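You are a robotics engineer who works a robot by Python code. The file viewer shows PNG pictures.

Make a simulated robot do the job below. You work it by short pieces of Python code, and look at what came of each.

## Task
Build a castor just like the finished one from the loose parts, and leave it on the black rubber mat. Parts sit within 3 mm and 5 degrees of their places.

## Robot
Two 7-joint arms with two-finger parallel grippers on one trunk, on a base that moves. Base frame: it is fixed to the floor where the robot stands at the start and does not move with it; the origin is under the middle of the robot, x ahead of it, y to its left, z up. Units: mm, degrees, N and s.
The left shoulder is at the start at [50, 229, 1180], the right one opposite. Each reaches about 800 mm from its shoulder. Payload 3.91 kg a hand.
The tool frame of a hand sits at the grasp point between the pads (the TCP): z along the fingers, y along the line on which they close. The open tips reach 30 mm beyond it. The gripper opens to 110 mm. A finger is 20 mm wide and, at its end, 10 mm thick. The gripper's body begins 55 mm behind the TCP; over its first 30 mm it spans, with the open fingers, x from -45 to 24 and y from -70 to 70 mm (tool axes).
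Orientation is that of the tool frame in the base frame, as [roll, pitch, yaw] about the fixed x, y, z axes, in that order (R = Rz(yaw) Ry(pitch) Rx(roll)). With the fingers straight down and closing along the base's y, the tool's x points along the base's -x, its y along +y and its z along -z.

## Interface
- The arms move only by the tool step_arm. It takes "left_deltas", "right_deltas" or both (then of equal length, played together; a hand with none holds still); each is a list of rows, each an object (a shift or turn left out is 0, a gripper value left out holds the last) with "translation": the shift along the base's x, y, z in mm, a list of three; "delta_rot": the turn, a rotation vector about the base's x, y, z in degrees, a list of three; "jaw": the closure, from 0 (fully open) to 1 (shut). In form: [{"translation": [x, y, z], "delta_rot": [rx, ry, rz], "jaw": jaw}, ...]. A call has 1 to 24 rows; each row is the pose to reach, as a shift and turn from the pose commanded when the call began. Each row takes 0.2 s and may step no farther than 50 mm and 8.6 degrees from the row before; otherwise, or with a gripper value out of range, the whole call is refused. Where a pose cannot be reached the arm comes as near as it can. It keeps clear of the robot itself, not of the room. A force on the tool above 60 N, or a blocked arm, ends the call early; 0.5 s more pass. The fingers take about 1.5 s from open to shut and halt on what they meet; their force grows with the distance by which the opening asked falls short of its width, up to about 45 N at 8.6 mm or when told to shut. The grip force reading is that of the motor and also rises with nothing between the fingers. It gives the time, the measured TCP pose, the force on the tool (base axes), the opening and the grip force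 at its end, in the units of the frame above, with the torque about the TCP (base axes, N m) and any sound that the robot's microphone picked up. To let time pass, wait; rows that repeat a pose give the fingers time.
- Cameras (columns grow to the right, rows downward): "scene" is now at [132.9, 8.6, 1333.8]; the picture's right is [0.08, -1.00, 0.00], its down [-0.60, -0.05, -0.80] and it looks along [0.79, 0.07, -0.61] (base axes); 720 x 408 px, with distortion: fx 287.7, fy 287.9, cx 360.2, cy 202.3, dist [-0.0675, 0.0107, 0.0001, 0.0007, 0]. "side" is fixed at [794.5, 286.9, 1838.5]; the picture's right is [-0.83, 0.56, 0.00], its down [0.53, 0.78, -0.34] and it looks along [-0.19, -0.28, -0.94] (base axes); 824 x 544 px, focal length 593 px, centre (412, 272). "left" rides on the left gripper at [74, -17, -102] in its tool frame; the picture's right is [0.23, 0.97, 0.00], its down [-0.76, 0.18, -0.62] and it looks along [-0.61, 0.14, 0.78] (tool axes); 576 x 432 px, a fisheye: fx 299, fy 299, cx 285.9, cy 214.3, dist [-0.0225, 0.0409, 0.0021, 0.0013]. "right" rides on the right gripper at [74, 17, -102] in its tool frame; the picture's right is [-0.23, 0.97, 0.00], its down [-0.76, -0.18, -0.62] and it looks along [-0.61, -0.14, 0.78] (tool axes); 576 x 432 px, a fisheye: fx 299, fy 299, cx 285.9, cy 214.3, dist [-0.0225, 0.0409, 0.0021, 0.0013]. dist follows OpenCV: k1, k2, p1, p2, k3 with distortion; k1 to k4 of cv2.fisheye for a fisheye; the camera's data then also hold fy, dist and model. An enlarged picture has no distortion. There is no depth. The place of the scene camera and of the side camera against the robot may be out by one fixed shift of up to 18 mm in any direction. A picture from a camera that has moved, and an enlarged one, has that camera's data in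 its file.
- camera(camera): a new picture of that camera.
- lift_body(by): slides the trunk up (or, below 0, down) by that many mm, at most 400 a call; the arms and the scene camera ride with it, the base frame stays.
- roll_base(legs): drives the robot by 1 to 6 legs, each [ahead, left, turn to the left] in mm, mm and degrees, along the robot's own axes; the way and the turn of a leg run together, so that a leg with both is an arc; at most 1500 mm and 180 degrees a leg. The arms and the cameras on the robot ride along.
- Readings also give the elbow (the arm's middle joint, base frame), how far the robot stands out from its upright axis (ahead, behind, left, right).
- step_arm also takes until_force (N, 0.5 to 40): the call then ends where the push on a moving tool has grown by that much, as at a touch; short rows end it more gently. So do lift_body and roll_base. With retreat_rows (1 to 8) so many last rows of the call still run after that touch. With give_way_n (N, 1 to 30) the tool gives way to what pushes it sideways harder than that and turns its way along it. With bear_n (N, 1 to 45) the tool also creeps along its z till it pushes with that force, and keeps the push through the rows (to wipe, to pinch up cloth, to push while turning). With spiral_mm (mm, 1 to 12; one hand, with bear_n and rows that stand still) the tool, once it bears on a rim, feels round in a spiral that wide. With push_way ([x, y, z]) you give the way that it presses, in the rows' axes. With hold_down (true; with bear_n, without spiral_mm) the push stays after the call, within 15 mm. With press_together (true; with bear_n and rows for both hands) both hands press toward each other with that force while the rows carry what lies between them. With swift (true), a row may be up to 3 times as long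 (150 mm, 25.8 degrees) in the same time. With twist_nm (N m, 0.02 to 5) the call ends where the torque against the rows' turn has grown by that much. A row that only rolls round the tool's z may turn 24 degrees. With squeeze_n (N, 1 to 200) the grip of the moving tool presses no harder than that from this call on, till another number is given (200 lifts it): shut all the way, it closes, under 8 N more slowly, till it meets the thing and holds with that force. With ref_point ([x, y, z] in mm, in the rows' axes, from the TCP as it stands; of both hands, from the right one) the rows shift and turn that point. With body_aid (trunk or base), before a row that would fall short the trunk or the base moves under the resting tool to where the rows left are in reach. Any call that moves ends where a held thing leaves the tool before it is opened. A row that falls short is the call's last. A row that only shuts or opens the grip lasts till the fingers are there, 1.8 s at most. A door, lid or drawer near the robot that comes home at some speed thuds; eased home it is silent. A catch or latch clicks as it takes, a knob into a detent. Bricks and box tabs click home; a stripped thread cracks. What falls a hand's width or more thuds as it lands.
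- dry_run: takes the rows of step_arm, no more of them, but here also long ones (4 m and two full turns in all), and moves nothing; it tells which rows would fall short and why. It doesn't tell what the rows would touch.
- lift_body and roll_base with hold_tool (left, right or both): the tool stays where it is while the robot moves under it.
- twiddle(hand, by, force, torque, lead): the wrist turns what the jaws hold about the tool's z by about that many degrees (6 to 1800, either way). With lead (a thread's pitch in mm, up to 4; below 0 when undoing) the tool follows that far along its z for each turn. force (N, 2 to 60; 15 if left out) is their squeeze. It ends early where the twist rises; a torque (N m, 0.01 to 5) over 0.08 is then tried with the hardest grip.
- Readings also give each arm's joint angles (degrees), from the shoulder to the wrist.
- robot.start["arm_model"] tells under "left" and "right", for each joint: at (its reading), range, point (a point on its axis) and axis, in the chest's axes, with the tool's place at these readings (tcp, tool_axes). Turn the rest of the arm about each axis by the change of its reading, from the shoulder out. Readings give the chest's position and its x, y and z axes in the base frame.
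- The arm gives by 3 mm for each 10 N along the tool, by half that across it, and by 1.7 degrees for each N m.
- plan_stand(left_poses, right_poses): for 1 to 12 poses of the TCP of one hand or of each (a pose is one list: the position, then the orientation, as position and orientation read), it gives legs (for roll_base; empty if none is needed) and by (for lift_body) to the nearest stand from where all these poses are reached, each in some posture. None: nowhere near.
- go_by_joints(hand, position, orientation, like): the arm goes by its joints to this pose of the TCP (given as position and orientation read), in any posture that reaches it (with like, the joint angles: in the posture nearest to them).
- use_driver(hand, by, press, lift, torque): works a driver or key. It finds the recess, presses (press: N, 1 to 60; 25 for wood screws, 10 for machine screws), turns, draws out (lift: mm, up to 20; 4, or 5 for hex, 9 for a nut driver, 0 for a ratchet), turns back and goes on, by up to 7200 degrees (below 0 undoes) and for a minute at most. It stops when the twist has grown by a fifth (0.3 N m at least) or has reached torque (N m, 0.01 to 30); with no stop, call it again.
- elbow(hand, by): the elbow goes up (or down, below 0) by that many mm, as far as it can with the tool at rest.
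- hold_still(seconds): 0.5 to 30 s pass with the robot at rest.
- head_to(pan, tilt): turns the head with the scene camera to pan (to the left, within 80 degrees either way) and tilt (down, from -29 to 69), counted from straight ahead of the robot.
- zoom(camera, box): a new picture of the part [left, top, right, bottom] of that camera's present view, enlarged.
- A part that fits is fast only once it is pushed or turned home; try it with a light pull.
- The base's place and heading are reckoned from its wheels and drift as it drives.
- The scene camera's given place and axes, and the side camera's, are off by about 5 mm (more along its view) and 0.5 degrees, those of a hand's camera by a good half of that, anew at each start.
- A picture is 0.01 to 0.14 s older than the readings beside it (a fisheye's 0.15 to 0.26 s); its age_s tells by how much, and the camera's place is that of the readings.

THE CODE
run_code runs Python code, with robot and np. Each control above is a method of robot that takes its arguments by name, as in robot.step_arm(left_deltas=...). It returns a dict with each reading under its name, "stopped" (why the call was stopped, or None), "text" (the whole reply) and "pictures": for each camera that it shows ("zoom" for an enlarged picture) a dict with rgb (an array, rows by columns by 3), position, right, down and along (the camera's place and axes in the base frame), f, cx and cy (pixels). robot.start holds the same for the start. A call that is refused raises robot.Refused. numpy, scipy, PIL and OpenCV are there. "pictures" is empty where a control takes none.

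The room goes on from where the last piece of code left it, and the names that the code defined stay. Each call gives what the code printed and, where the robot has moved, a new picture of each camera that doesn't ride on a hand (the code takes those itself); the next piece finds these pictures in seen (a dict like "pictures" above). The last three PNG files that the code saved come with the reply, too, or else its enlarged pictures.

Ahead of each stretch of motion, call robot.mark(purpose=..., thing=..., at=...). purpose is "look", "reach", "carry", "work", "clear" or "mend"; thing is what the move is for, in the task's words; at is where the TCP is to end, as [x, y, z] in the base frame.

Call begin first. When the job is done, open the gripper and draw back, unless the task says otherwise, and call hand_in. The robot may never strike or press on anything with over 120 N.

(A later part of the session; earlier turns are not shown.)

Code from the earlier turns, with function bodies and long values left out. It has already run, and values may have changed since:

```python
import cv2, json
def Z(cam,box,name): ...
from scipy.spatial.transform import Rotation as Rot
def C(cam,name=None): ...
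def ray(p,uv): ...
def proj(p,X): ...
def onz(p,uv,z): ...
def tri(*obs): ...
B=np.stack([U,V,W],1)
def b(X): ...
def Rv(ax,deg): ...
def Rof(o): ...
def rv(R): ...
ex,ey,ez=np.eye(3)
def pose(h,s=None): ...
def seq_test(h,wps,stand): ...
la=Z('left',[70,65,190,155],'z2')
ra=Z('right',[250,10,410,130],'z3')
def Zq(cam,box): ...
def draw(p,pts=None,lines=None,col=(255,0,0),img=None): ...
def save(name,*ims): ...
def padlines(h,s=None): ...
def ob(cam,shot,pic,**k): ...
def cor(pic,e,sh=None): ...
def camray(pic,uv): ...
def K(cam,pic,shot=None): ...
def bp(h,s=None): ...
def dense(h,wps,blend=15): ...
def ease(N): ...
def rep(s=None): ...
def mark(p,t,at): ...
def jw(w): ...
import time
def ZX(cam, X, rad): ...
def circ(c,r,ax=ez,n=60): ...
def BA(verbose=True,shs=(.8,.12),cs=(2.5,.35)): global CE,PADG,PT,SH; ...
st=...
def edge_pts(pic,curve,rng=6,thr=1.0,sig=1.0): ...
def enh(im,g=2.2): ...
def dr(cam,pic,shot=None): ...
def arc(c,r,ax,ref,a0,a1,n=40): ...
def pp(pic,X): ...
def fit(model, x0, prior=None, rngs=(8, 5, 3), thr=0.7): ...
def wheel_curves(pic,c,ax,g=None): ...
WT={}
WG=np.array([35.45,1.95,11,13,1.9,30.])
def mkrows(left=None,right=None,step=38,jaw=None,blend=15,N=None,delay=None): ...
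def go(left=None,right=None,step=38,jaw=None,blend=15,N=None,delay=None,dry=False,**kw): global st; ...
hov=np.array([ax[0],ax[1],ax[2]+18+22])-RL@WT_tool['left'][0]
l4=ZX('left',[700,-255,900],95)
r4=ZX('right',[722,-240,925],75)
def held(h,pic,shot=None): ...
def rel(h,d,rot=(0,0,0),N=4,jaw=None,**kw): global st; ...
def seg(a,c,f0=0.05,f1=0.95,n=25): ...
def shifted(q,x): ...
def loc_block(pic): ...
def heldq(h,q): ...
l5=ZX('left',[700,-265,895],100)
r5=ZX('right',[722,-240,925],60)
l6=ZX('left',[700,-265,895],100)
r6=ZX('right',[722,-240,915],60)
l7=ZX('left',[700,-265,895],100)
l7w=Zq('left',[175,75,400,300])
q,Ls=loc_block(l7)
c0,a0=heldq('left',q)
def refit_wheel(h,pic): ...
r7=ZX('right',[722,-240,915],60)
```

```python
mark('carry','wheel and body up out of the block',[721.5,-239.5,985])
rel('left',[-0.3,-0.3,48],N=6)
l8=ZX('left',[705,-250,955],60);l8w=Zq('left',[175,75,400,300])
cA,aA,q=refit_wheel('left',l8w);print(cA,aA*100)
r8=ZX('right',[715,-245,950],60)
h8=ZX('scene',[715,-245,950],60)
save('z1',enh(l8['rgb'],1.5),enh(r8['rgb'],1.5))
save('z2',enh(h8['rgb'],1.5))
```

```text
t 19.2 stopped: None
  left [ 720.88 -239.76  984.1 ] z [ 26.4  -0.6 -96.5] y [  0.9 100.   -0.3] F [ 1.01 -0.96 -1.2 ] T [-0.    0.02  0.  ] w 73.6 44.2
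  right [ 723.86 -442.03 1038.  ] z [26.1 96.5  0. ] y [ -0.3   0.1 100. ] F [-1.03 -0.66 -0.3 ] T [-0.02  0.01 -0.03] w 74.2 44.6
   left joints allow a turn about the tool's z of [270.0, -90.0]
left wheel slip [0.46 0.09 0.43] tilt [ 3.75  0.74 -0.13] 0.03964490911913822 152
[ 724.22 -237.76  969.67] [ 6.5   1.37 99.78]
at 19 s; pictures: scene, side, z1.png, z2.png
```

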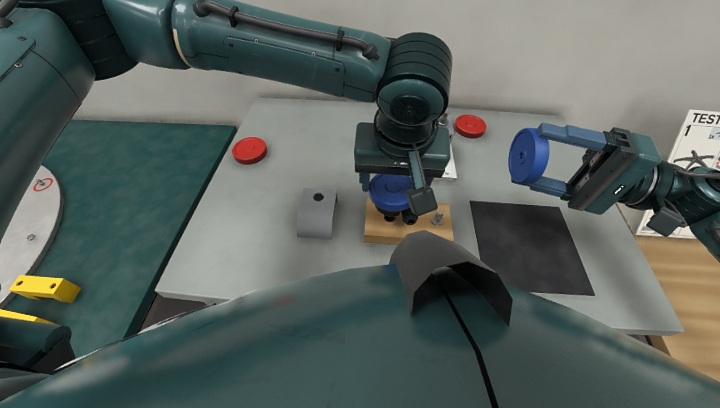

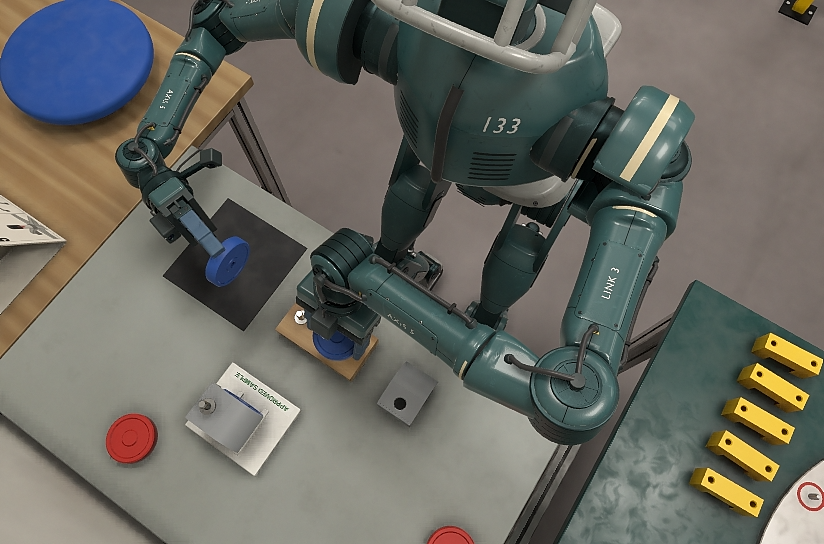

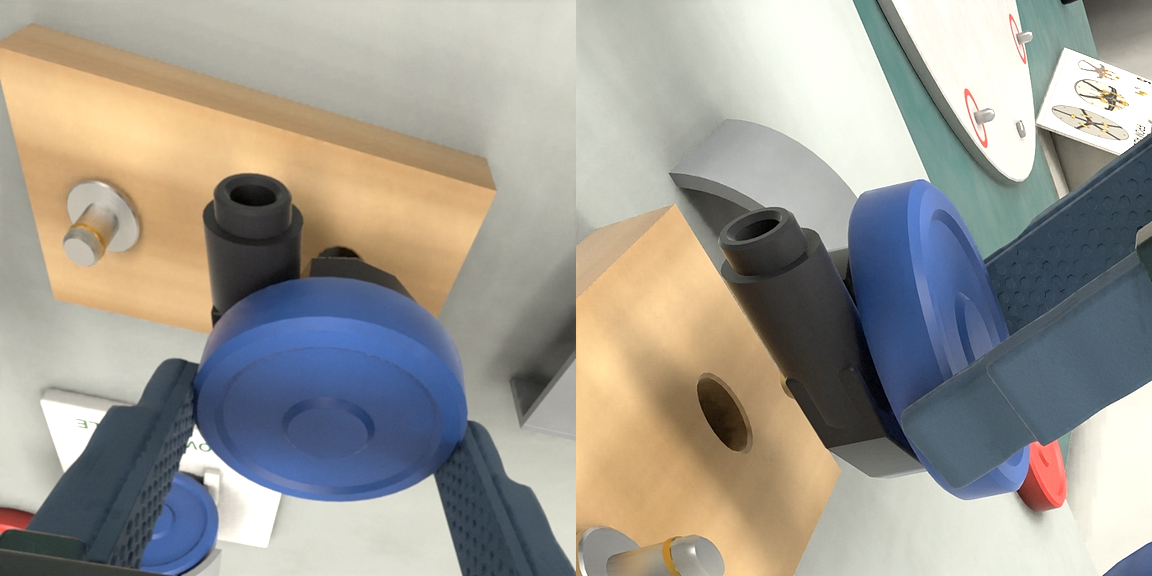

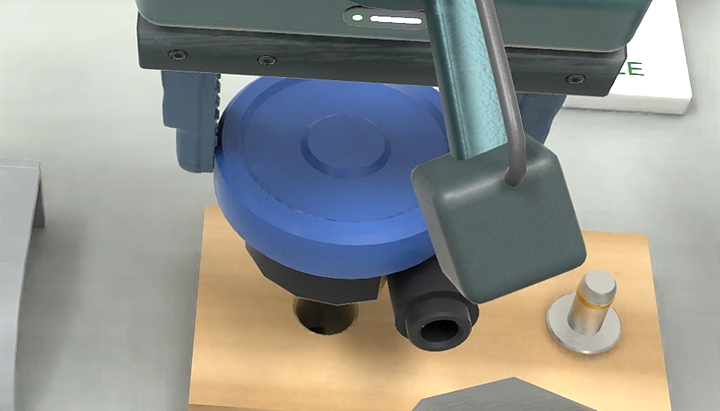

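```python
def Aof(q): return B.T@np.stack([q['right'],q['down'],q['along']],1)
WT['left']=((cA-b(q['position']))@Aof(q),aA@Aof(q))
def cyl_sil(pic,c0,c1,r,n=15):
    ax=(c1-c0)/np.linalg.norm(c1-c0);d=b(pic['position'])-c0;d-=ax*(d@ax);L=np.linalg.norm(d);d/=L;s=np.cross(ax,d);ca=r/L;sa=np.sqrt(1-ca*ca)
    return [seg(c0+r*(ca*d+g*sa*s),c1+r*(ca*d+g*sa*s),0,1,n)@B.T for g in(1,-1)]
BG=np.array([9.3,7.,12.,8.3,1.0]) # neck r, neck length, boss r, end face r, chamfer depth
def boss_curves(pic,e,n,g=None,ln=8):
    g=BG if g is None else g
    n=np.array(n,float)/np.linalg.norm(n);ref=b(pic['position'])-e
    cs=[arc(e,g[3],n,ref,120,240,20),arc(e-g[1]*n,g[2],n,ref,-110,110,30),arc(e-g[4]*n,g[0],n,ref,-70,70,20)]+cyl_sil(pic,e-(g[1]+1)*n,e-(g[1]+ln)*n,g[2])
    return [(pic,c) for c in cs]
qs=[K('left',l4,4),K('right',r4,4),K('right',ra,1),K('left',la,1)]
e0=b(tri((qs[0],(284,190)),(qs[1],(146,246)),(qs[2],(286,163)),(qs[3],(302,226)))[0]);print(e0)
x,e,m=fit(lambda x:sum([boss_curves(q_,x[:3],[-1,x[3],x[4]],x[5:],12) for q_ in qs],[]),np.r_[e0,0,0,BG],prior=np.array([5,5,5,1,1,1,1,1,1,.5]),rngs=(5,3,2),thr=0.4)
print(x,e,m,x[:3]-b(PT['axle']));BG=x[5:]
save('z1',*[cv2.resize(draw(q_,lines=[c for _,c in boss_curves(q_,x[:3],[-1,x[3],x[4]],None,12)],img=enh(q_['rgb']))[y:y+200,x_:x_+200],None,fx=3,fy=3) for q_,x_,y in zip(qs[:3],(190,70,190),(130,180,110))])
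qs=[K('left',l8),K('right',r8),K('scene',h8)]
e0=b(tri((qs[0],(252,191)),(qs[1],(182,229)),(qs[2],(440,329)))[0]);print(e0)
x,e,m=fit(lambda x:boss_curves(qs[0],x[:3],[-1,x[3],x[4]]),np.r_[e0,0,0.06],prior=np.array([3,3,3,.1,.1]),rngs=(7,4,2),thr=0.4);print(x[:3],x[3:]*100,e,m)
d=x[:3]-cA;print('neck end rel. wheel',d,'axial',d@aA,'radial',np.linalg.norm(d-aA*(d@aA)),'angle',np.degrees(np.arctan2(-(d-aA*(d@aA))[1],-(d-aA*(d@aA))[0])))
e8=x[:3]
save('z2',*[draw(q_,lines=[c for _,c in boss_curves(q_,x[:3],[-1,x[3],x[4]])],img=enh(q_['rgb'])) for q_ in qs[:2]])
```

```text
[ 676.17 -264.67  899.4 ]
[ 675.79 -264.8   899.05    0.01    0.01    9.42    5.91   11.86    7.78    0.62] 0.2632977437416526 300 [-46.62 -24.88 -24.63]
[ 680.24 -268.19  938.7 ]
[ 679.86 -267.69  938.76] [-13.66   0.14] 0.22572754379209198 76
neck end rel. wheel [-44.36 -29.93 -30.91] axial -34.13198992879291 radial 51.5213774160364 angle 34.95988720953158
at 19 s; pictures: z1.png, z2.png
```

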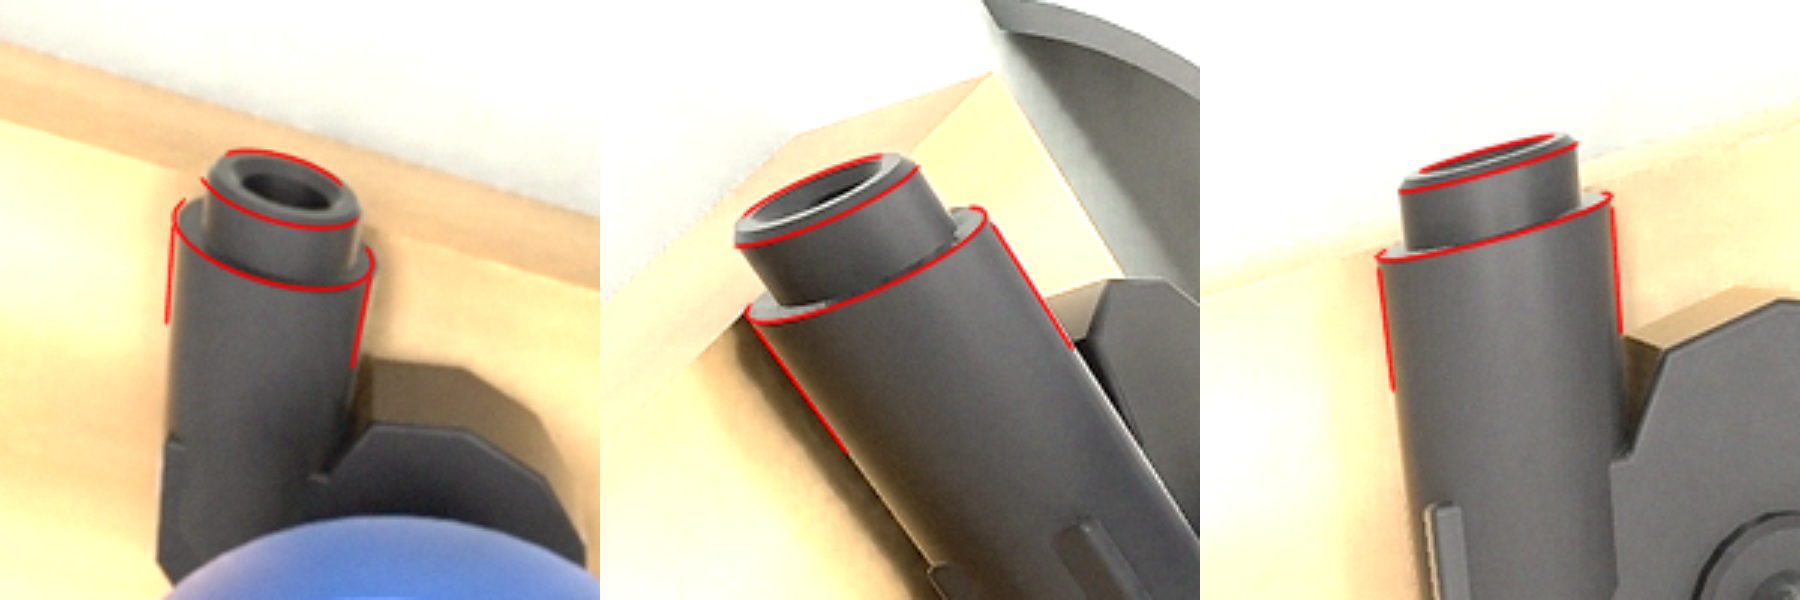

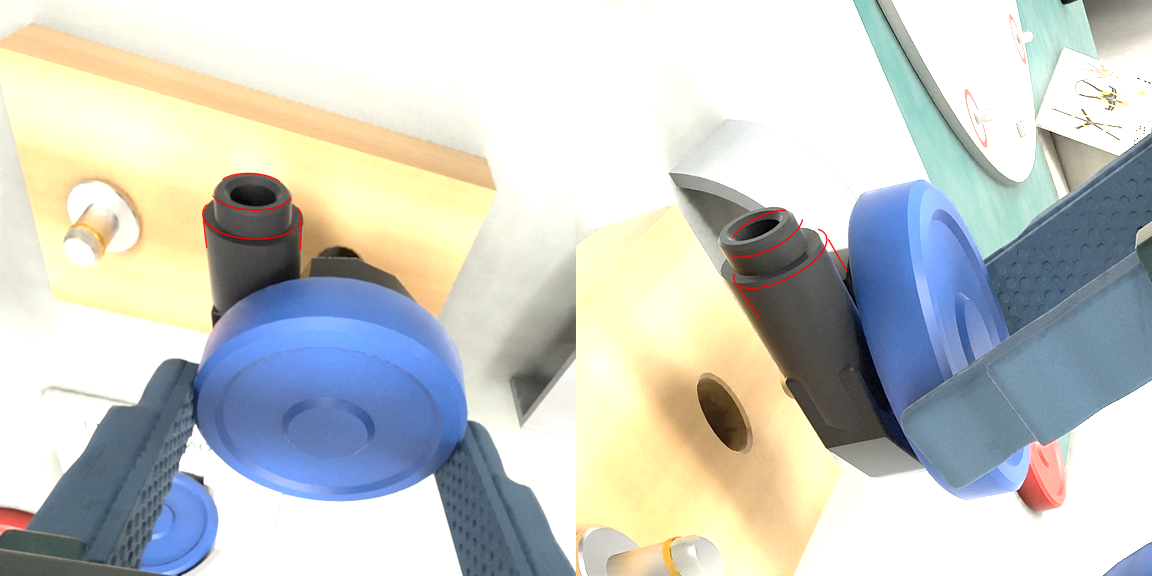

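```python
time.sleep(1.0)
l9=ZX('left',[705,-250,955],60);r9=ZX('right',[715,-245,950],60)
print(robot.camera(camera='left')['text'])
d=cv2.absdiff(l9['rgb'],l8['rgb'])
r9b=ZX('right',[712,-258,945],42)
save('z1',enh(l9['rgb'],1.5),enh(d,4))
save('z2',cv2.resize(enh(r9b['rgb'],1.8),None,fx=1.6,fy=1.6))
```

```text
taken
at 19 s; pictures: z1.png, z2.png
```

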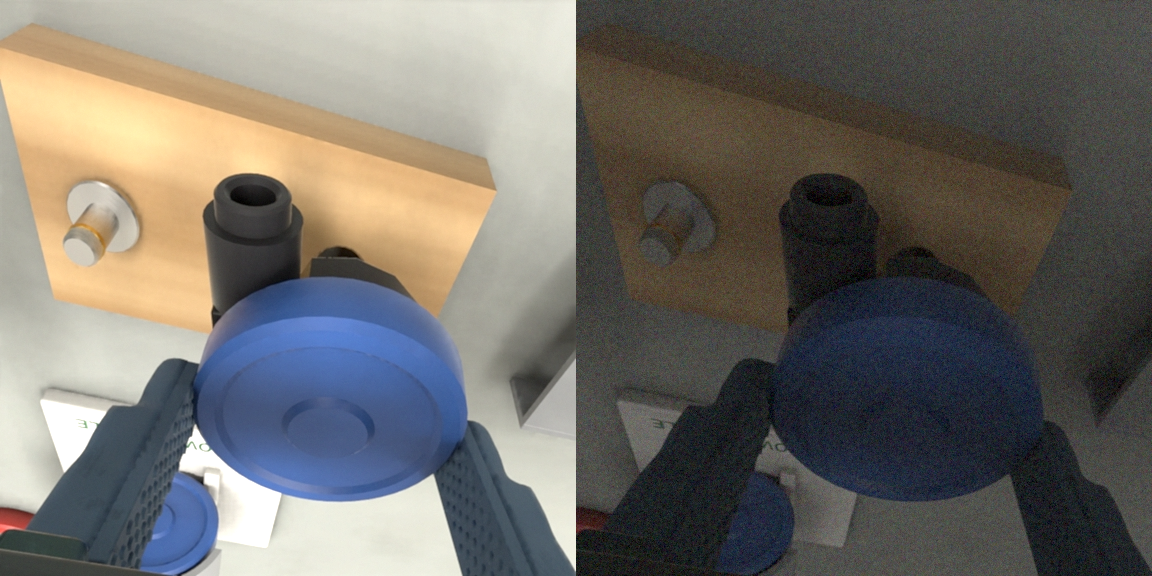

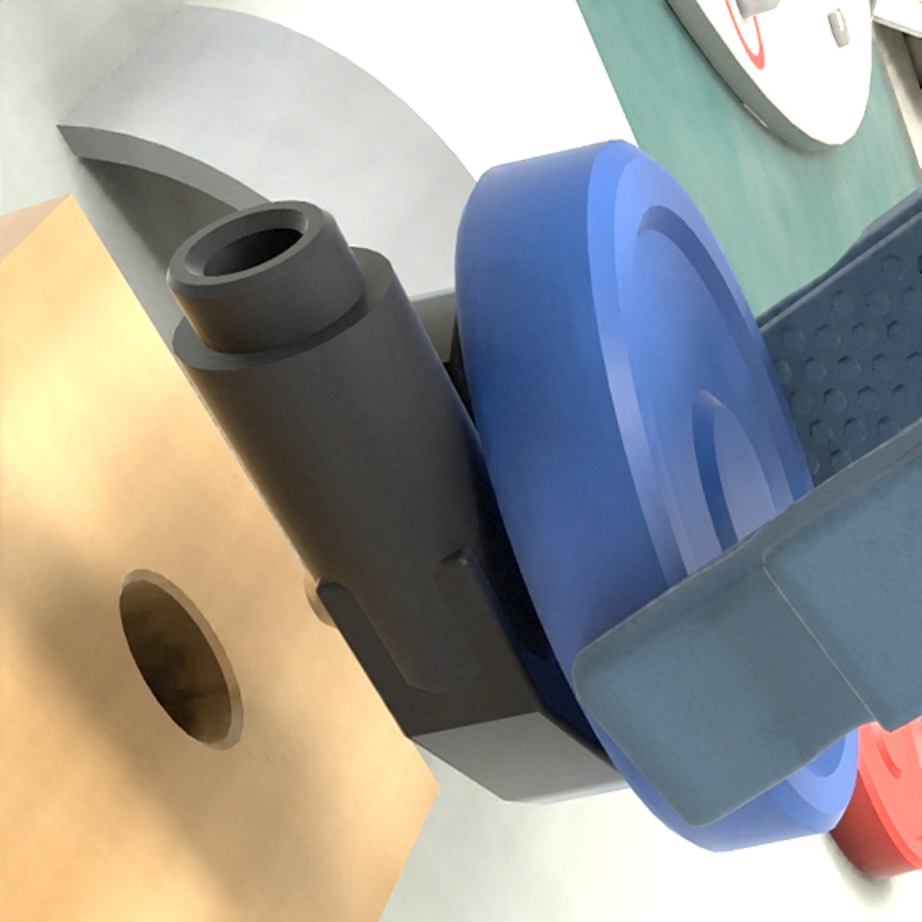

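```python
def wheel_curves2(pic,c,ax,a0=-70,a1=10):
    g=WG;ax=np.array(ax,float)/np.linalg.norm(ax);ref=b(pic['position'])-c
    return [(pic,k) for k in [arc(c-g[1]*ax,37.5,ax,ref,a0,a1),arc(c,g[0],ax,ref,a0,a1)]]
qL=K('left',l9);qR=K('right',r9b);qH=K('scene',h8)
def model(x):
    q2=shifted(qR,np.r_[x[10:13],0,0,0]);q3=shifted(qH,np.r_[x[13:16],0,0,0])
    a=np.array([x[3],x[4],1]);a/=np.linalg.norm(a);n=[-1,x[8],x[9]];ref=b(q2['position'])-x[:3]
    return wheel_curves(qL,x[:3],a)+boss_curves(qL,x[5:8],n,ln=18)+boss_curves(q2,x[5:8],n,ln=18)+wheel_curves2(q2,x[:3],a,-130,-10)+[(q2,arc(x[:3]-a*x[16],37.5,a,ref,-70,-10))]+wheel_curves2(q3,x[:3],a,-70,20)+boss_curves(q3,x[5:8],n)[:1]+boss_curves(q3,x[5:8],n)[2:3]
x0=np.r_[cA,aA[:2],e8,-0.13,0.0,0,0,2.0,0,0,0,16]
# initial shift of the right/scene cameras from the neck end
for k,(q_,uv) in enumerate(((qR,(253/1.6,249/1.6)),(qH,(440,329)))):
    d=b(ray(q_,uv));w=e8-b(q_['position']);x0[10+3*k:13+3*k]=w-d*(w@d)
print(x0[10:])
x,e,m=fit(model,x0,prior=np.r_[np.ones(10)*5,np.ones(6)*1,0.3],rngs=(7,5,3,2),thr=0.4)
print(x[:3],x[3:5]*100,x[5:8],x[8:10]*100,x[10:],e,m)
a=np.array([x[3],x[4],1]);a/=np.linalg.norm(a);n=np.array([-1,x[8],x[9]]);n/=np.linalg.norm(n);d=x[5:8]-x[:3]
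print('axial',d@a,'radial',np.linalg.norm(d-a*(d@a)),'tilt',np.degrees(np.arcsin(n@a)))
M=model(x);ims=[]
for pic in (l9,r9b,h8):
    cs=[(p_,c) for p_,c in M if p_['rgb'] is pic['rgb']];ims.append(draw(cs[0][0],lines=[c for _,c in cs],img=enh(pic['rgb'],1.6)))
save('z1',*ims)
```

```text
[ 0.5   0.33  0.91 -0.72  1.17 -0.7  16.  ]
[ 723.98 -237.76  969.89] [6.9  0.87] [ 680.07 -267.09  938.83] [-8.92  4.73] [  2.1    5.32  -0.72  17.33  -1.08 -25.15  15.97] 0.27511142090674556 421
axial -34.266747808168084 radial 50.79096362315474 tilt -1.2823144881121593
at 19 s; pictures: z1.png
```

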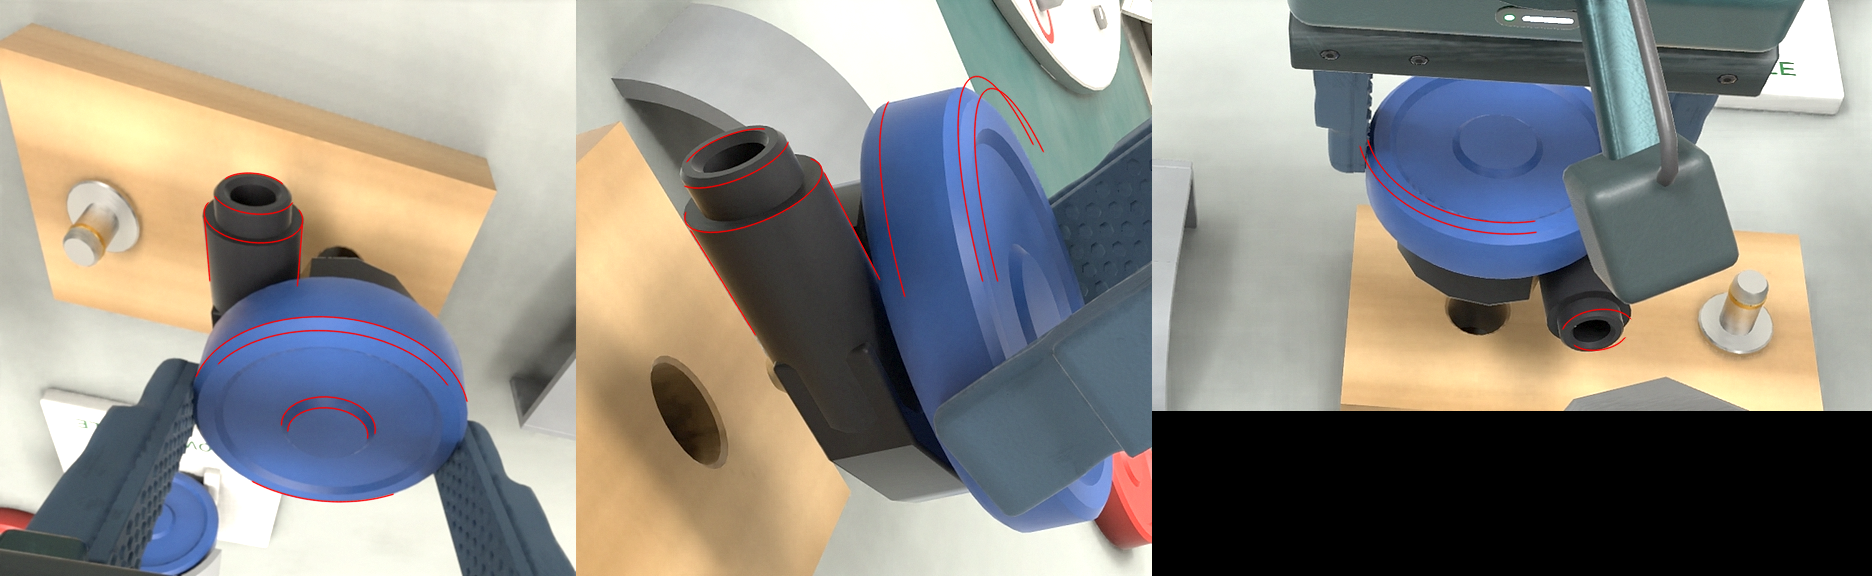

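```python
def wc3(q2,c,a):
    ref=b(q2['position'])-c
    return [(q2,arc(c-a*1.95,37.5,a,ref,-95,-10)),(q2,arc(c,35.45,a,ref,-150,-100)),(q2,arc(c,35.45,a,ref,-60,-10)),(q2,arc(c-a*16,37.5,a,ref,-60,-5)),(q2,arc(c-a*16,37.5,a,ref,35,70,15)),(q2,arc(c-a*1.9,13,a,ref,-80,-10,15)),(q2,arc(c,11,a,ref,-80,-10,15))]+[(q2,s_) for s_ in cyl_sil(q2,c-3*a,c-15*a,37.5)]
x,e,m=fit(lambda x:wc3(shifted(qR,np.r_[x,0,0,0]),cA,aA),[0,0,1.5],prior=np.ones(3)*0.5,rngs=(12,8,5,3,2),thr=0.6);print(x,e,m)
q2=shifted(qR,np.r_[x,0,0,0])
e0,er=tri((qL,(252.5,191)),(q2,(252/1.6,245/1.6)));e0=b(e0);print(e0,er)
def boss_curves(pic,e,n,g=None,ln=8):
    g=BG if g is None else g
    n=np.array(n,float)/np.linalg.norm(n);ref=b(pic['position'])-e
    cs=[arc(e,g[3],n,ref,135,225,20),arc(e-g[1]*n,g[2],n,ref,-110,110,30),arc(e-g[4]*n,g[0],n,ref,-70,70,20)]+cyl_sil(pic,e-(g[1]+1)*n,e-(g[1]+ln)*n,g[2])+cyl_sil(pic,e-1.2*n,e-3*n,g[0],5)
    return [(pic,c) for c in cs]
BG=np.array([9.5,6,12,8.5,1.])
x,e,m=fit(lambda x:boss_curves(qL,x[:3],[-1,x[3],x[4]],x[5:],ln=18)+boss_curves(q2,x[:3],[-1,x[3],x[4]],x[5:],ln=18),np.r_[e0,-.1,.05,BG],prior=np.r_[3,3,3,1,1,.1,.1,.1,.1,.05],rngs=(6,4,2),thr=0.5)
n=np.array([-1,x[3],x[4]]);n/=np.linalg.norm(n);d=x[:3]-cA;print(x,n*100,e,m)
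print('axial',d@aA,'radial',np.linalg.norm(d-aA*(d@aA)),'tilt',np.degrees(np.arcsin(n@aA)),'along n',d@n)
e9=x[:3];n9=n
save('z1',draw(qL,lines=[c for _,c in boss_curves(qL,x[:3],n,x[5:],ln=18)],img=enh(l9['rgb'],1.6)),draw(q2,lines=[c for _,c in boss_curves(q2,x[:3],n,x[5:],ln=18)+wc3(q2,cA,aA)],img=enh(r9b['rgb'],1.6)))
BGx=x[5:]
```

```text
[0.98 2.4  3.08] 0.2470450024750011 192
[ 679.53 -267.03  941.6 ] [0.2, 0.2]
[ 679.21 -267.04  941.36   -0.11    0.06    8.87    6.09   11.93    7.92    0.96] [-99.19 -11.08   6.27] 0.20267539216100328 192
axial -31.570212357075476 radial 51.84489460297358 tilt -0.19722525429799076 along n 46.112754854037206
at 19 s; pictures: z1.png
```

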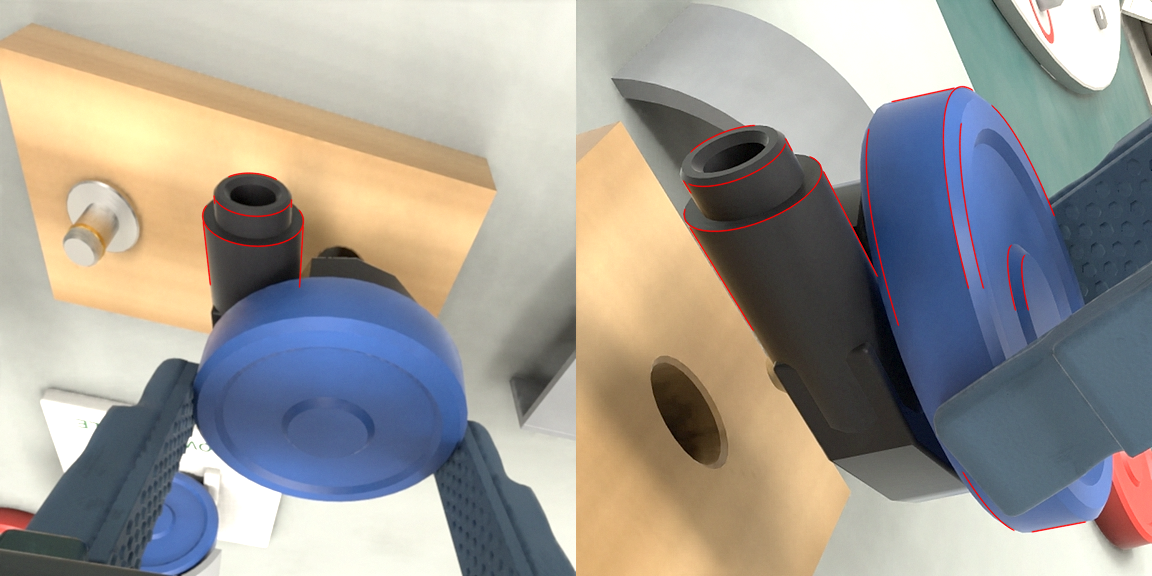

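```python
BG=np.array([8.9,6.05,11.95,7.95,1.])
st=robot.hold_still(seconds=1.0);rep()
l10=ZX('left',[705,-250,955],60);r10=ZX('right',[712,-258,945],42)
save('z1',enh(l10['rgb'],1.5),enh(r10['rgb'],1.5))
print(camray(l9,(252.5,191)),l9['f'],l9['cx'],l9['cy'],l10['f'],l10['cx'],l10['cy'])
```

```text
t 20.3 stopped: None
  left [ 721.11 -239.96  983.9 ] z [ 26.4  -0.6 -96.5] y [  0.9 100.   -0.3] F [-0.07  0.35 -0.9 ] T [-0.01  0.02  0.02] w 73.6 44.7
  right [ 723.91 -442.16 1037.8 ] z [26.1 96.5  0. ] y [ -0.3   0.1 100. ] F [0.23 0.55 0.3 ] T [-0.02 -0.   -0.02] w 74.2 44.9
   left_mean force [0.03, 0.09, -0.72]
   right_mean force [0.13, -0.3, -0.31]
[-0.13 -0.51  0.85] 493.0 326.4 486.0 491.9 325.5 485.3
at 20 s; pictures: scene, side, z1.png
```

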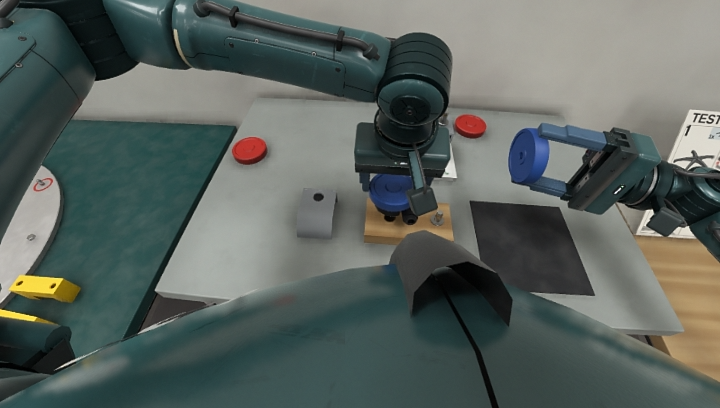

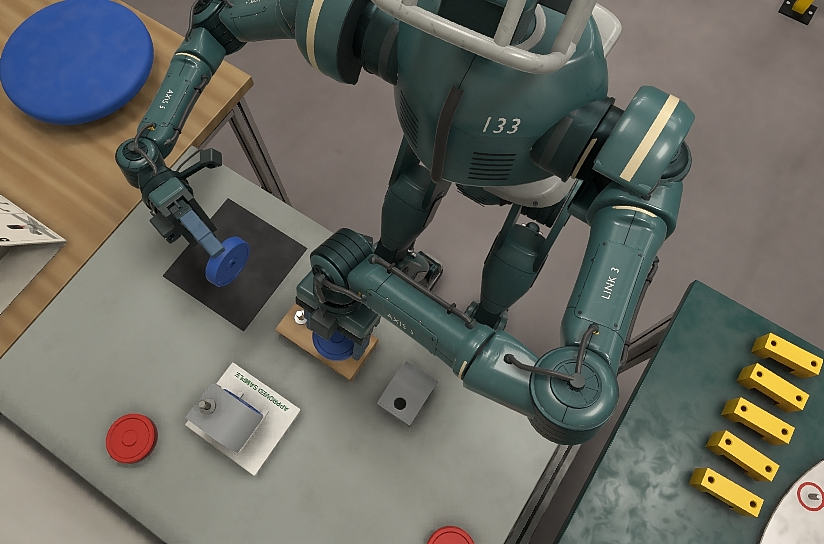

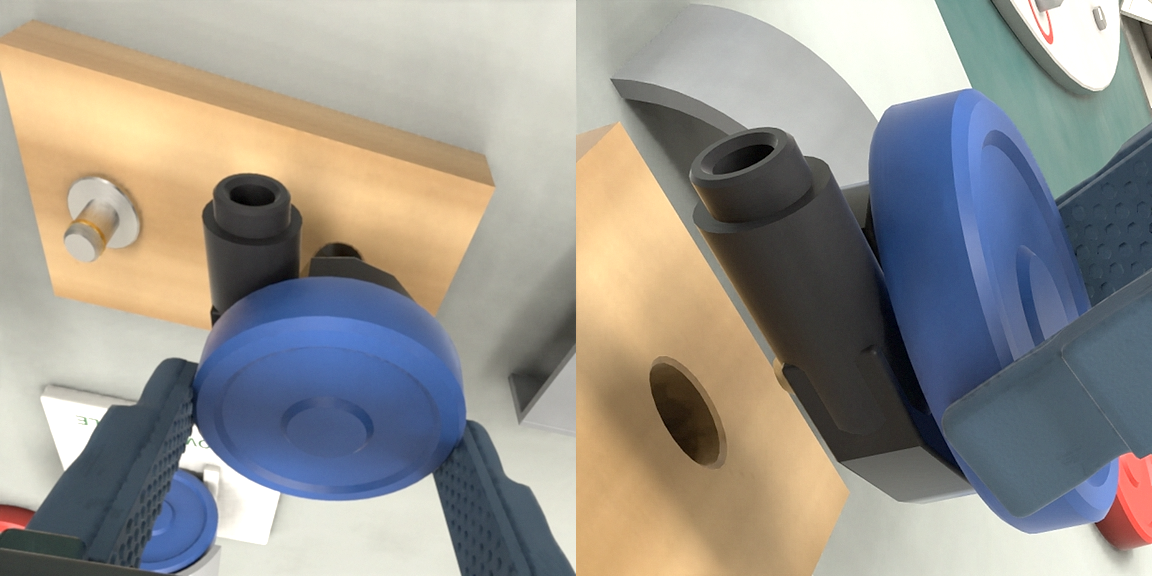

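```python
# nominal camera pose in the tool
CT={}
for h,sg in(('left',1),('right',-1)):
    r_=np.array([0.2265*sg,0.974,0]);al=np.array([-0.6055,0.1408*sg,0.7833]);al/=np.linalg.norm(al);r_-=al*(r_@al);r_/=np.linalg.norm(r_)
    CT[h]=dict(position=np.array([74.,-17*sg,-102.4]),right=r_,down=np.cross(al,r_),along=al)
def cam2tool(h,c,*dirs):
    q=cor(CT[h],CE[h]);A_=np.stack([q['right'],q['down'],q['along']],1)
    return [q['position']+A_@c]+[A_@d for d in dirs]
n9o=n9-aA*(n9@aA);n9o/=np.linalg.norm(n9o)
NT=n9o@Aof(qL)
cT,aT,nT=cam2tool('left',WT['left'][0],WT['left'][1],NT);print(cT,aT,nT)
cBt,aBt=cam2tool('right',*WT['right']);print(cBt,aBt)
def frame(a,n):
    a=np.array(a,float)/np.linalg.norm(a);n=np.array(n,float);n=n-a*(n@a);n/=np.linalg.norm(n);return np.stack([np.cross(a,n),a,n],1)
RLU=frame(ey,ez)@frame(aT,nT).T
cA2=np.array([715,-185,1030.])
pL2=cA2-RLU@cT
RR2=Rv(ey,25)@frame(-ey,-ex)@frame(aBt,ex).T
pR2=cA2+[0,-63-32,0]-RR2@cBt
print(pL2,RLU,pR2,RR2)
pL,RL=bp('left')
A=dict(left=[(pL2,RLU)],right=[(pR2,RR2)],delay=dict(right=13),step=40)
go(**A,dry=True)
```

```text
[ 2.63 -0.22 15.18] [-0.33  0.01 -0.94] [ 0.94 -0.12 -0.33]
[-0.34  0.35 17.02] [-0.26  0.   -0.96]
[ 714.64 -169.8  1032.5 ] [[-0.12 -0.99  0.03]
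 [-0.33  0.01 -0.94]
 [ 0.94 -0.12 -0.33]] [ 710.45 -296.33 1031.66] [[-0.87  0.42  0.24]
 [ 0.26 -0.    0.96]
 [ 0.41  0.91 -0.11]]
19 rows every row is in reach
0 [array([ 721., -238.,  985.]), array([ 724., -442., 1038.])]
1 [array([ 721., -235.,  987.]), array([ 724., -442., 1038.])]
2 [array([ 720., -231.,  990.]), array([ 724., -442., 1038.])]
3 [array([ 720., -226.,  993.]), array([ 724., -442., 1038.])]
4 [array([ 719., -222.,  996.]), array([ 724., -442., 1038.])]
5 [array([ 719., -218.,  999.]), array([ 724., -442., 1038.])]
6 [array([ 719., -213., 1002.]), array([ 724., -442., 1038.])]
7 [array([ 718., -209., 1005.]), array([ 724., -442., 1038.])]
8 [array([ 718., -205., 1008.]), array([ 724., -442., 1038.])]
9 [array([ 717., -201., 1011.]), array([ 724., -442., 1038.])]
10 [array([ 717., -196., 1014.]), array([ 724., -442., 1038.])]
11 [array([ 717., -192., 1017.]), array([ 724., -442., 1038.])]
12 [array([ 716., -188., 1020.]), array([ 724., -442., 1038.])]
13 [array([ 716., -183., 1023.]), array([ 723., -429., 1037.])]
14 [array([ 715., -179., 1026.]), array([ 720., -403., 1036.])]
15 [array([ 715., -175., 1029.]), array([ 717., -369., 1035.])]
16 [array([ 715., -172., 1031.]), array([ 714., -336., 1033.])]
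17 [array([ 715., -170., 1032.]), array([ 712., -310., 1032.])]
18 [array([ 715., -170., 1032.]), array([ 710., -296., 1032.])]
at 20 s; pictures: scene, side
```

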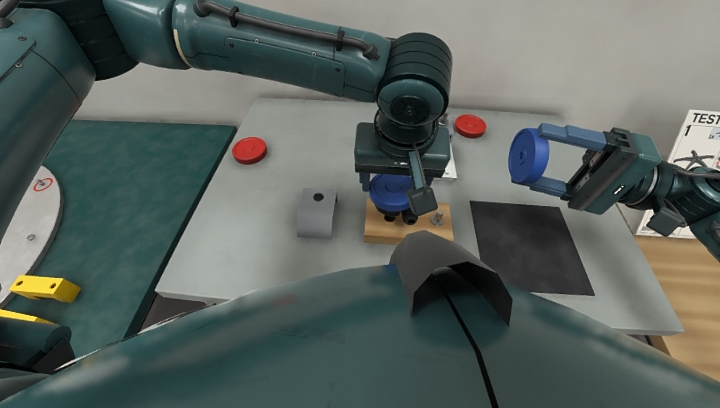

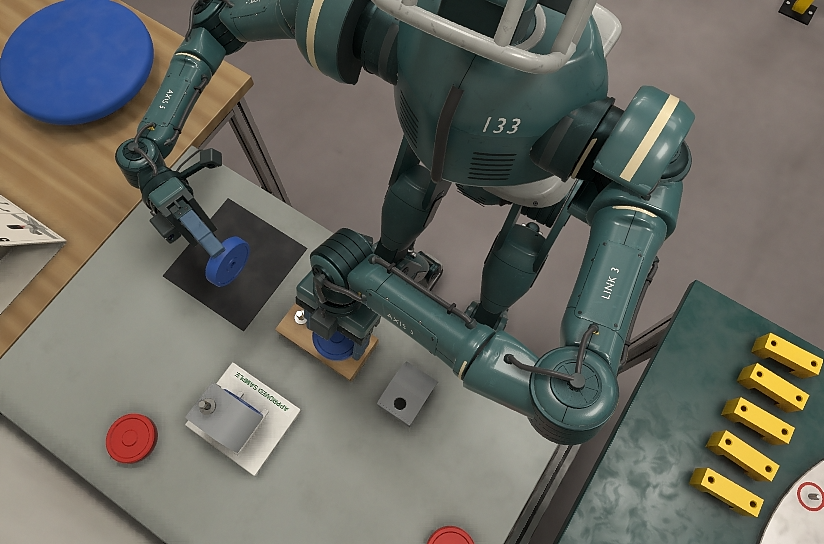

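```python
mark('carry','second blue wheel and the free axle face to face',pR2)
go(**A)
print(st['left_joint angles'],st['right_joint angles'])
def ZXs(cam,X,rad):
    return ZX(cam,X,rad)
L11=C('left');R11=C('right');print(L11['age_s'],R11['age_s'])
l11=ZX('left',cA2+[0,-30,10],75);r11=ZX('right',cA2+[0,-65,0],75);h11=ZX('scene',cA2+[0,-45,5],60);s11=ZX('side',cA2+[0,-45,5],65)
save('z1',enh(l11['rgb'],1.4),enh(r11['rgb'],1.4))
save('z2',enh(h11['rgb'],1.4),enh(s11['rgb'],1.4))
```

```text
t 24.6 stopped: None
  left [ 715.75 -167.31 1032.8 ] z [  2.7 -94.6 -32.3] y [-99.3   1.2 -11.9] F [-0.01 -0.54 -1.  ] T [ 0.04  0.01 -0.01] w 73.6 44.6
  right [ 711.23 -294.52 1032.8 ] z [ 23.9  96.6 -10.3] y [42.  -0.7 90.8] F [ 0.4 -0.6  0.3] T [-0.01 -0.01  0.01] w 74.2 44.7
   left joints allow a turn about the tool's z of [300.0, -80.0]
   right joints allow a turn about the tool's z of [360.0, -50.0]
[59.8, 57.4, -71.1, 118.8, 125.8, -34.8, 115.2] [22.1, 51.5, -35.7, 123.2, -65.6, 33.7, -122.7]
0.163 0.199
at 25 s; pictures: scene, side, z1.png, z2.png
```

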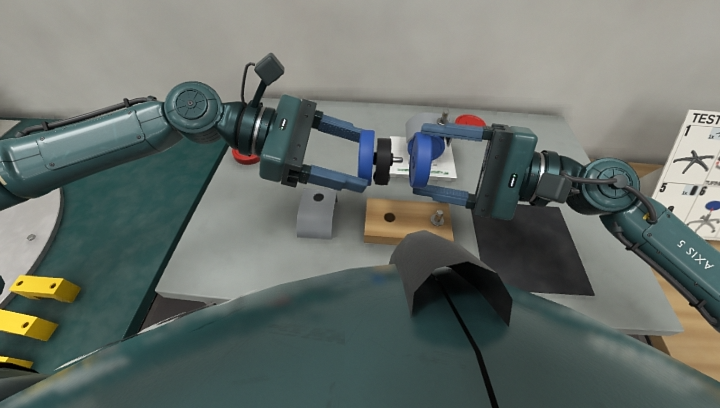

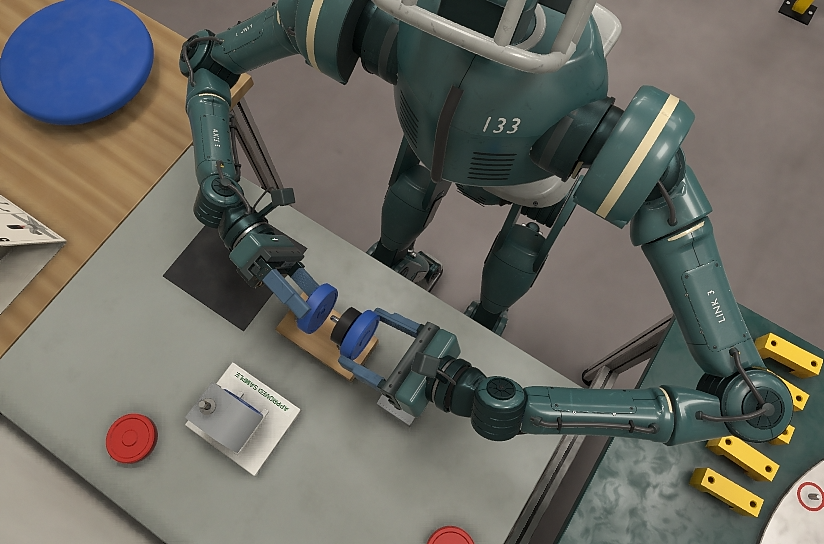

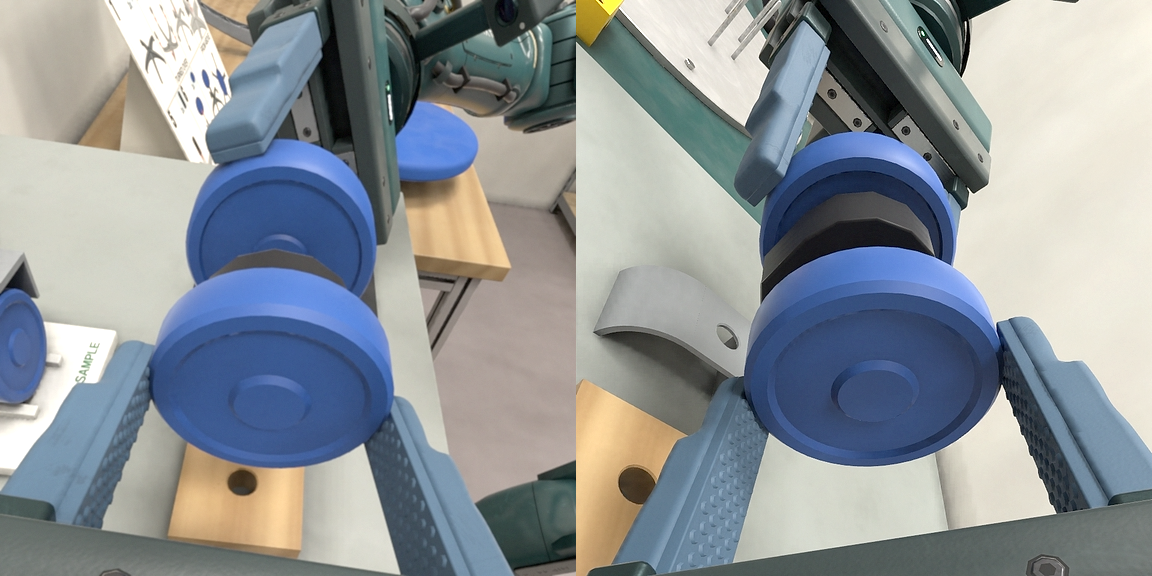

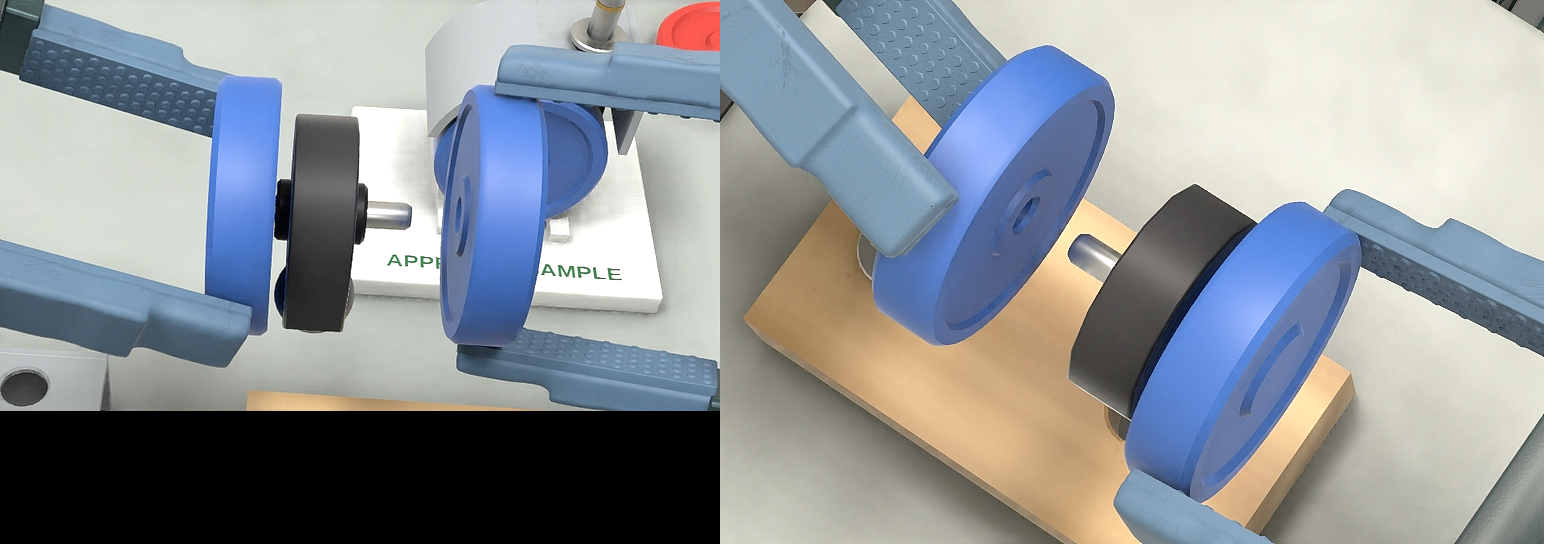

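```python
def tube(q_,c,a,r=37.5,z0=3,z1=15): return [(q_,s_) for s_ in cyl_sil(q_,c-z0*a,c-z1*a,r)]
def ring(q_,c,a,dz,r,a0,a1,n=30): return [(q_,arc(c-a*dz,r,a,b(q_['position'])-c,a0,a1,n))]
def about(q_,x,c):
    R=Rot.from_rotvec(np.radians(B@x[3:6])).as_matrix();cw=B@c;o=dict(q_)
    o.update(position=cw+R@(q_['position']-cw)+B@x[:3],right=R@q_['right'],down=R@q_['down'],along=R@q_['along']);return o
def show(M,pics,name,g=1.4):
    ims=[]
    for pic in pics:
        cs=[(p_,c) for p_,c in M if p_['rgb'] is pic['rgb']]
        ims.append(draw(cs[0][0],lines=[c for _,c in cs],img=enh(pic['rgb'],g)) if cs else enh(pic['rgb'],g))
    save(name,*ims)
def two_wheels(cen,x0=None):
    l=ZX('left',cen+[0,-30,10],62);r=ZX('right',cen+[0,-65,0],62);h=ZX('scene',cen+[0,-45,0],52);s=ZX('side',cen+[0,-45,0],65)
    ql,qr,qh,qs=K('left',l),K('right',r),K('scene',h),K('side',s)
    cA,aA,_=refit_wheel('left',l);cB0,aB0,_=refit_wheel('right',r)
    def getB(x): return cB0+x[:3],Rot.from_rotvec(np.radians(x[3:6])).as_matrix()@aB0
    def model(x):
        cB,aB=getB(x);q2=about(qr,x[:6],cB0);q3=shifted(qh,np.r_[x[6:9],0,0,0]);q4=shifted(qs,np.r_[x[9:12],0,0,0])
        M=ring(ql,cB,aB,16,37.5,-100,100)+ring(ql,cB,aB,18,30,-70,70)+ring(q2,cA,aA,16,37.5,-60,60)+ring(q2,cA,aA,18,30,-50,50)
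        for q_ in(q3,q4):
            M+=tube(q_,cA,aA)+tube(q_,cB,aB)+tube(q_,cA,aA,4,46,55)
            for c,a in((cA,aA),(cB,aB)): M+=ring(q_,c,a,1.95,37.5,-60,60)+ring(q_,c,a,16,37.5,-60,60)
            M+=ring(q_,cB,aB,18,35.45,120,240)
        return M
    x,e,m=fit(model,np.zeros(12) if x0 is None else x0,prior=np.r_[np.ones(3),np.ones(3)*.15,np.ones(6)*.5],rngs=(14,9,6,4,2),thr=0.8)
    cB,aB=getB(x);tip=cA-57*aA;mouth=cB-18*aB
    print(x,e,m);print('A',cA,aA*100,'B',cB,aB*100,'tip-mouth',tip-mouth,'rot needed',np.degrees(np.cross(-aB,aA)))
    M=model(x);show(M,(l,r),'z1');show(M,(h,s),'z2');return cA,aA,cB,aB,x
cA,aA,cB,aB,xx=two_wheels(cA2)
```

```text
left wheel slip [ 0.   -0.09 -0.05] tilt [-0.01 -0.    0.01] 0.027653811122799396 156
right wheel slip [ 0.05  0.32 -0.06] tilt [ 0.2   0.   -0.09] 0.01785068755257831 159
[ 0.66  1.71  1.27  0.37 -0.02 -1.03 -0.15  0.91  0.   -0.09  1.28 -0.1 ] 0.37909541193300855 349
A [ 716.06 -184.69 1031.15] [ -0.16 100.    -0.34] B [ 716.67 -276.78 1032.05] [ -1.45 -99.98  -1.14] tip-mouth [-0.78 17.09 -0.91] rot needed [-0.85  0.    0.93]
at 25 s; pictures: z1.png, z2.png
```

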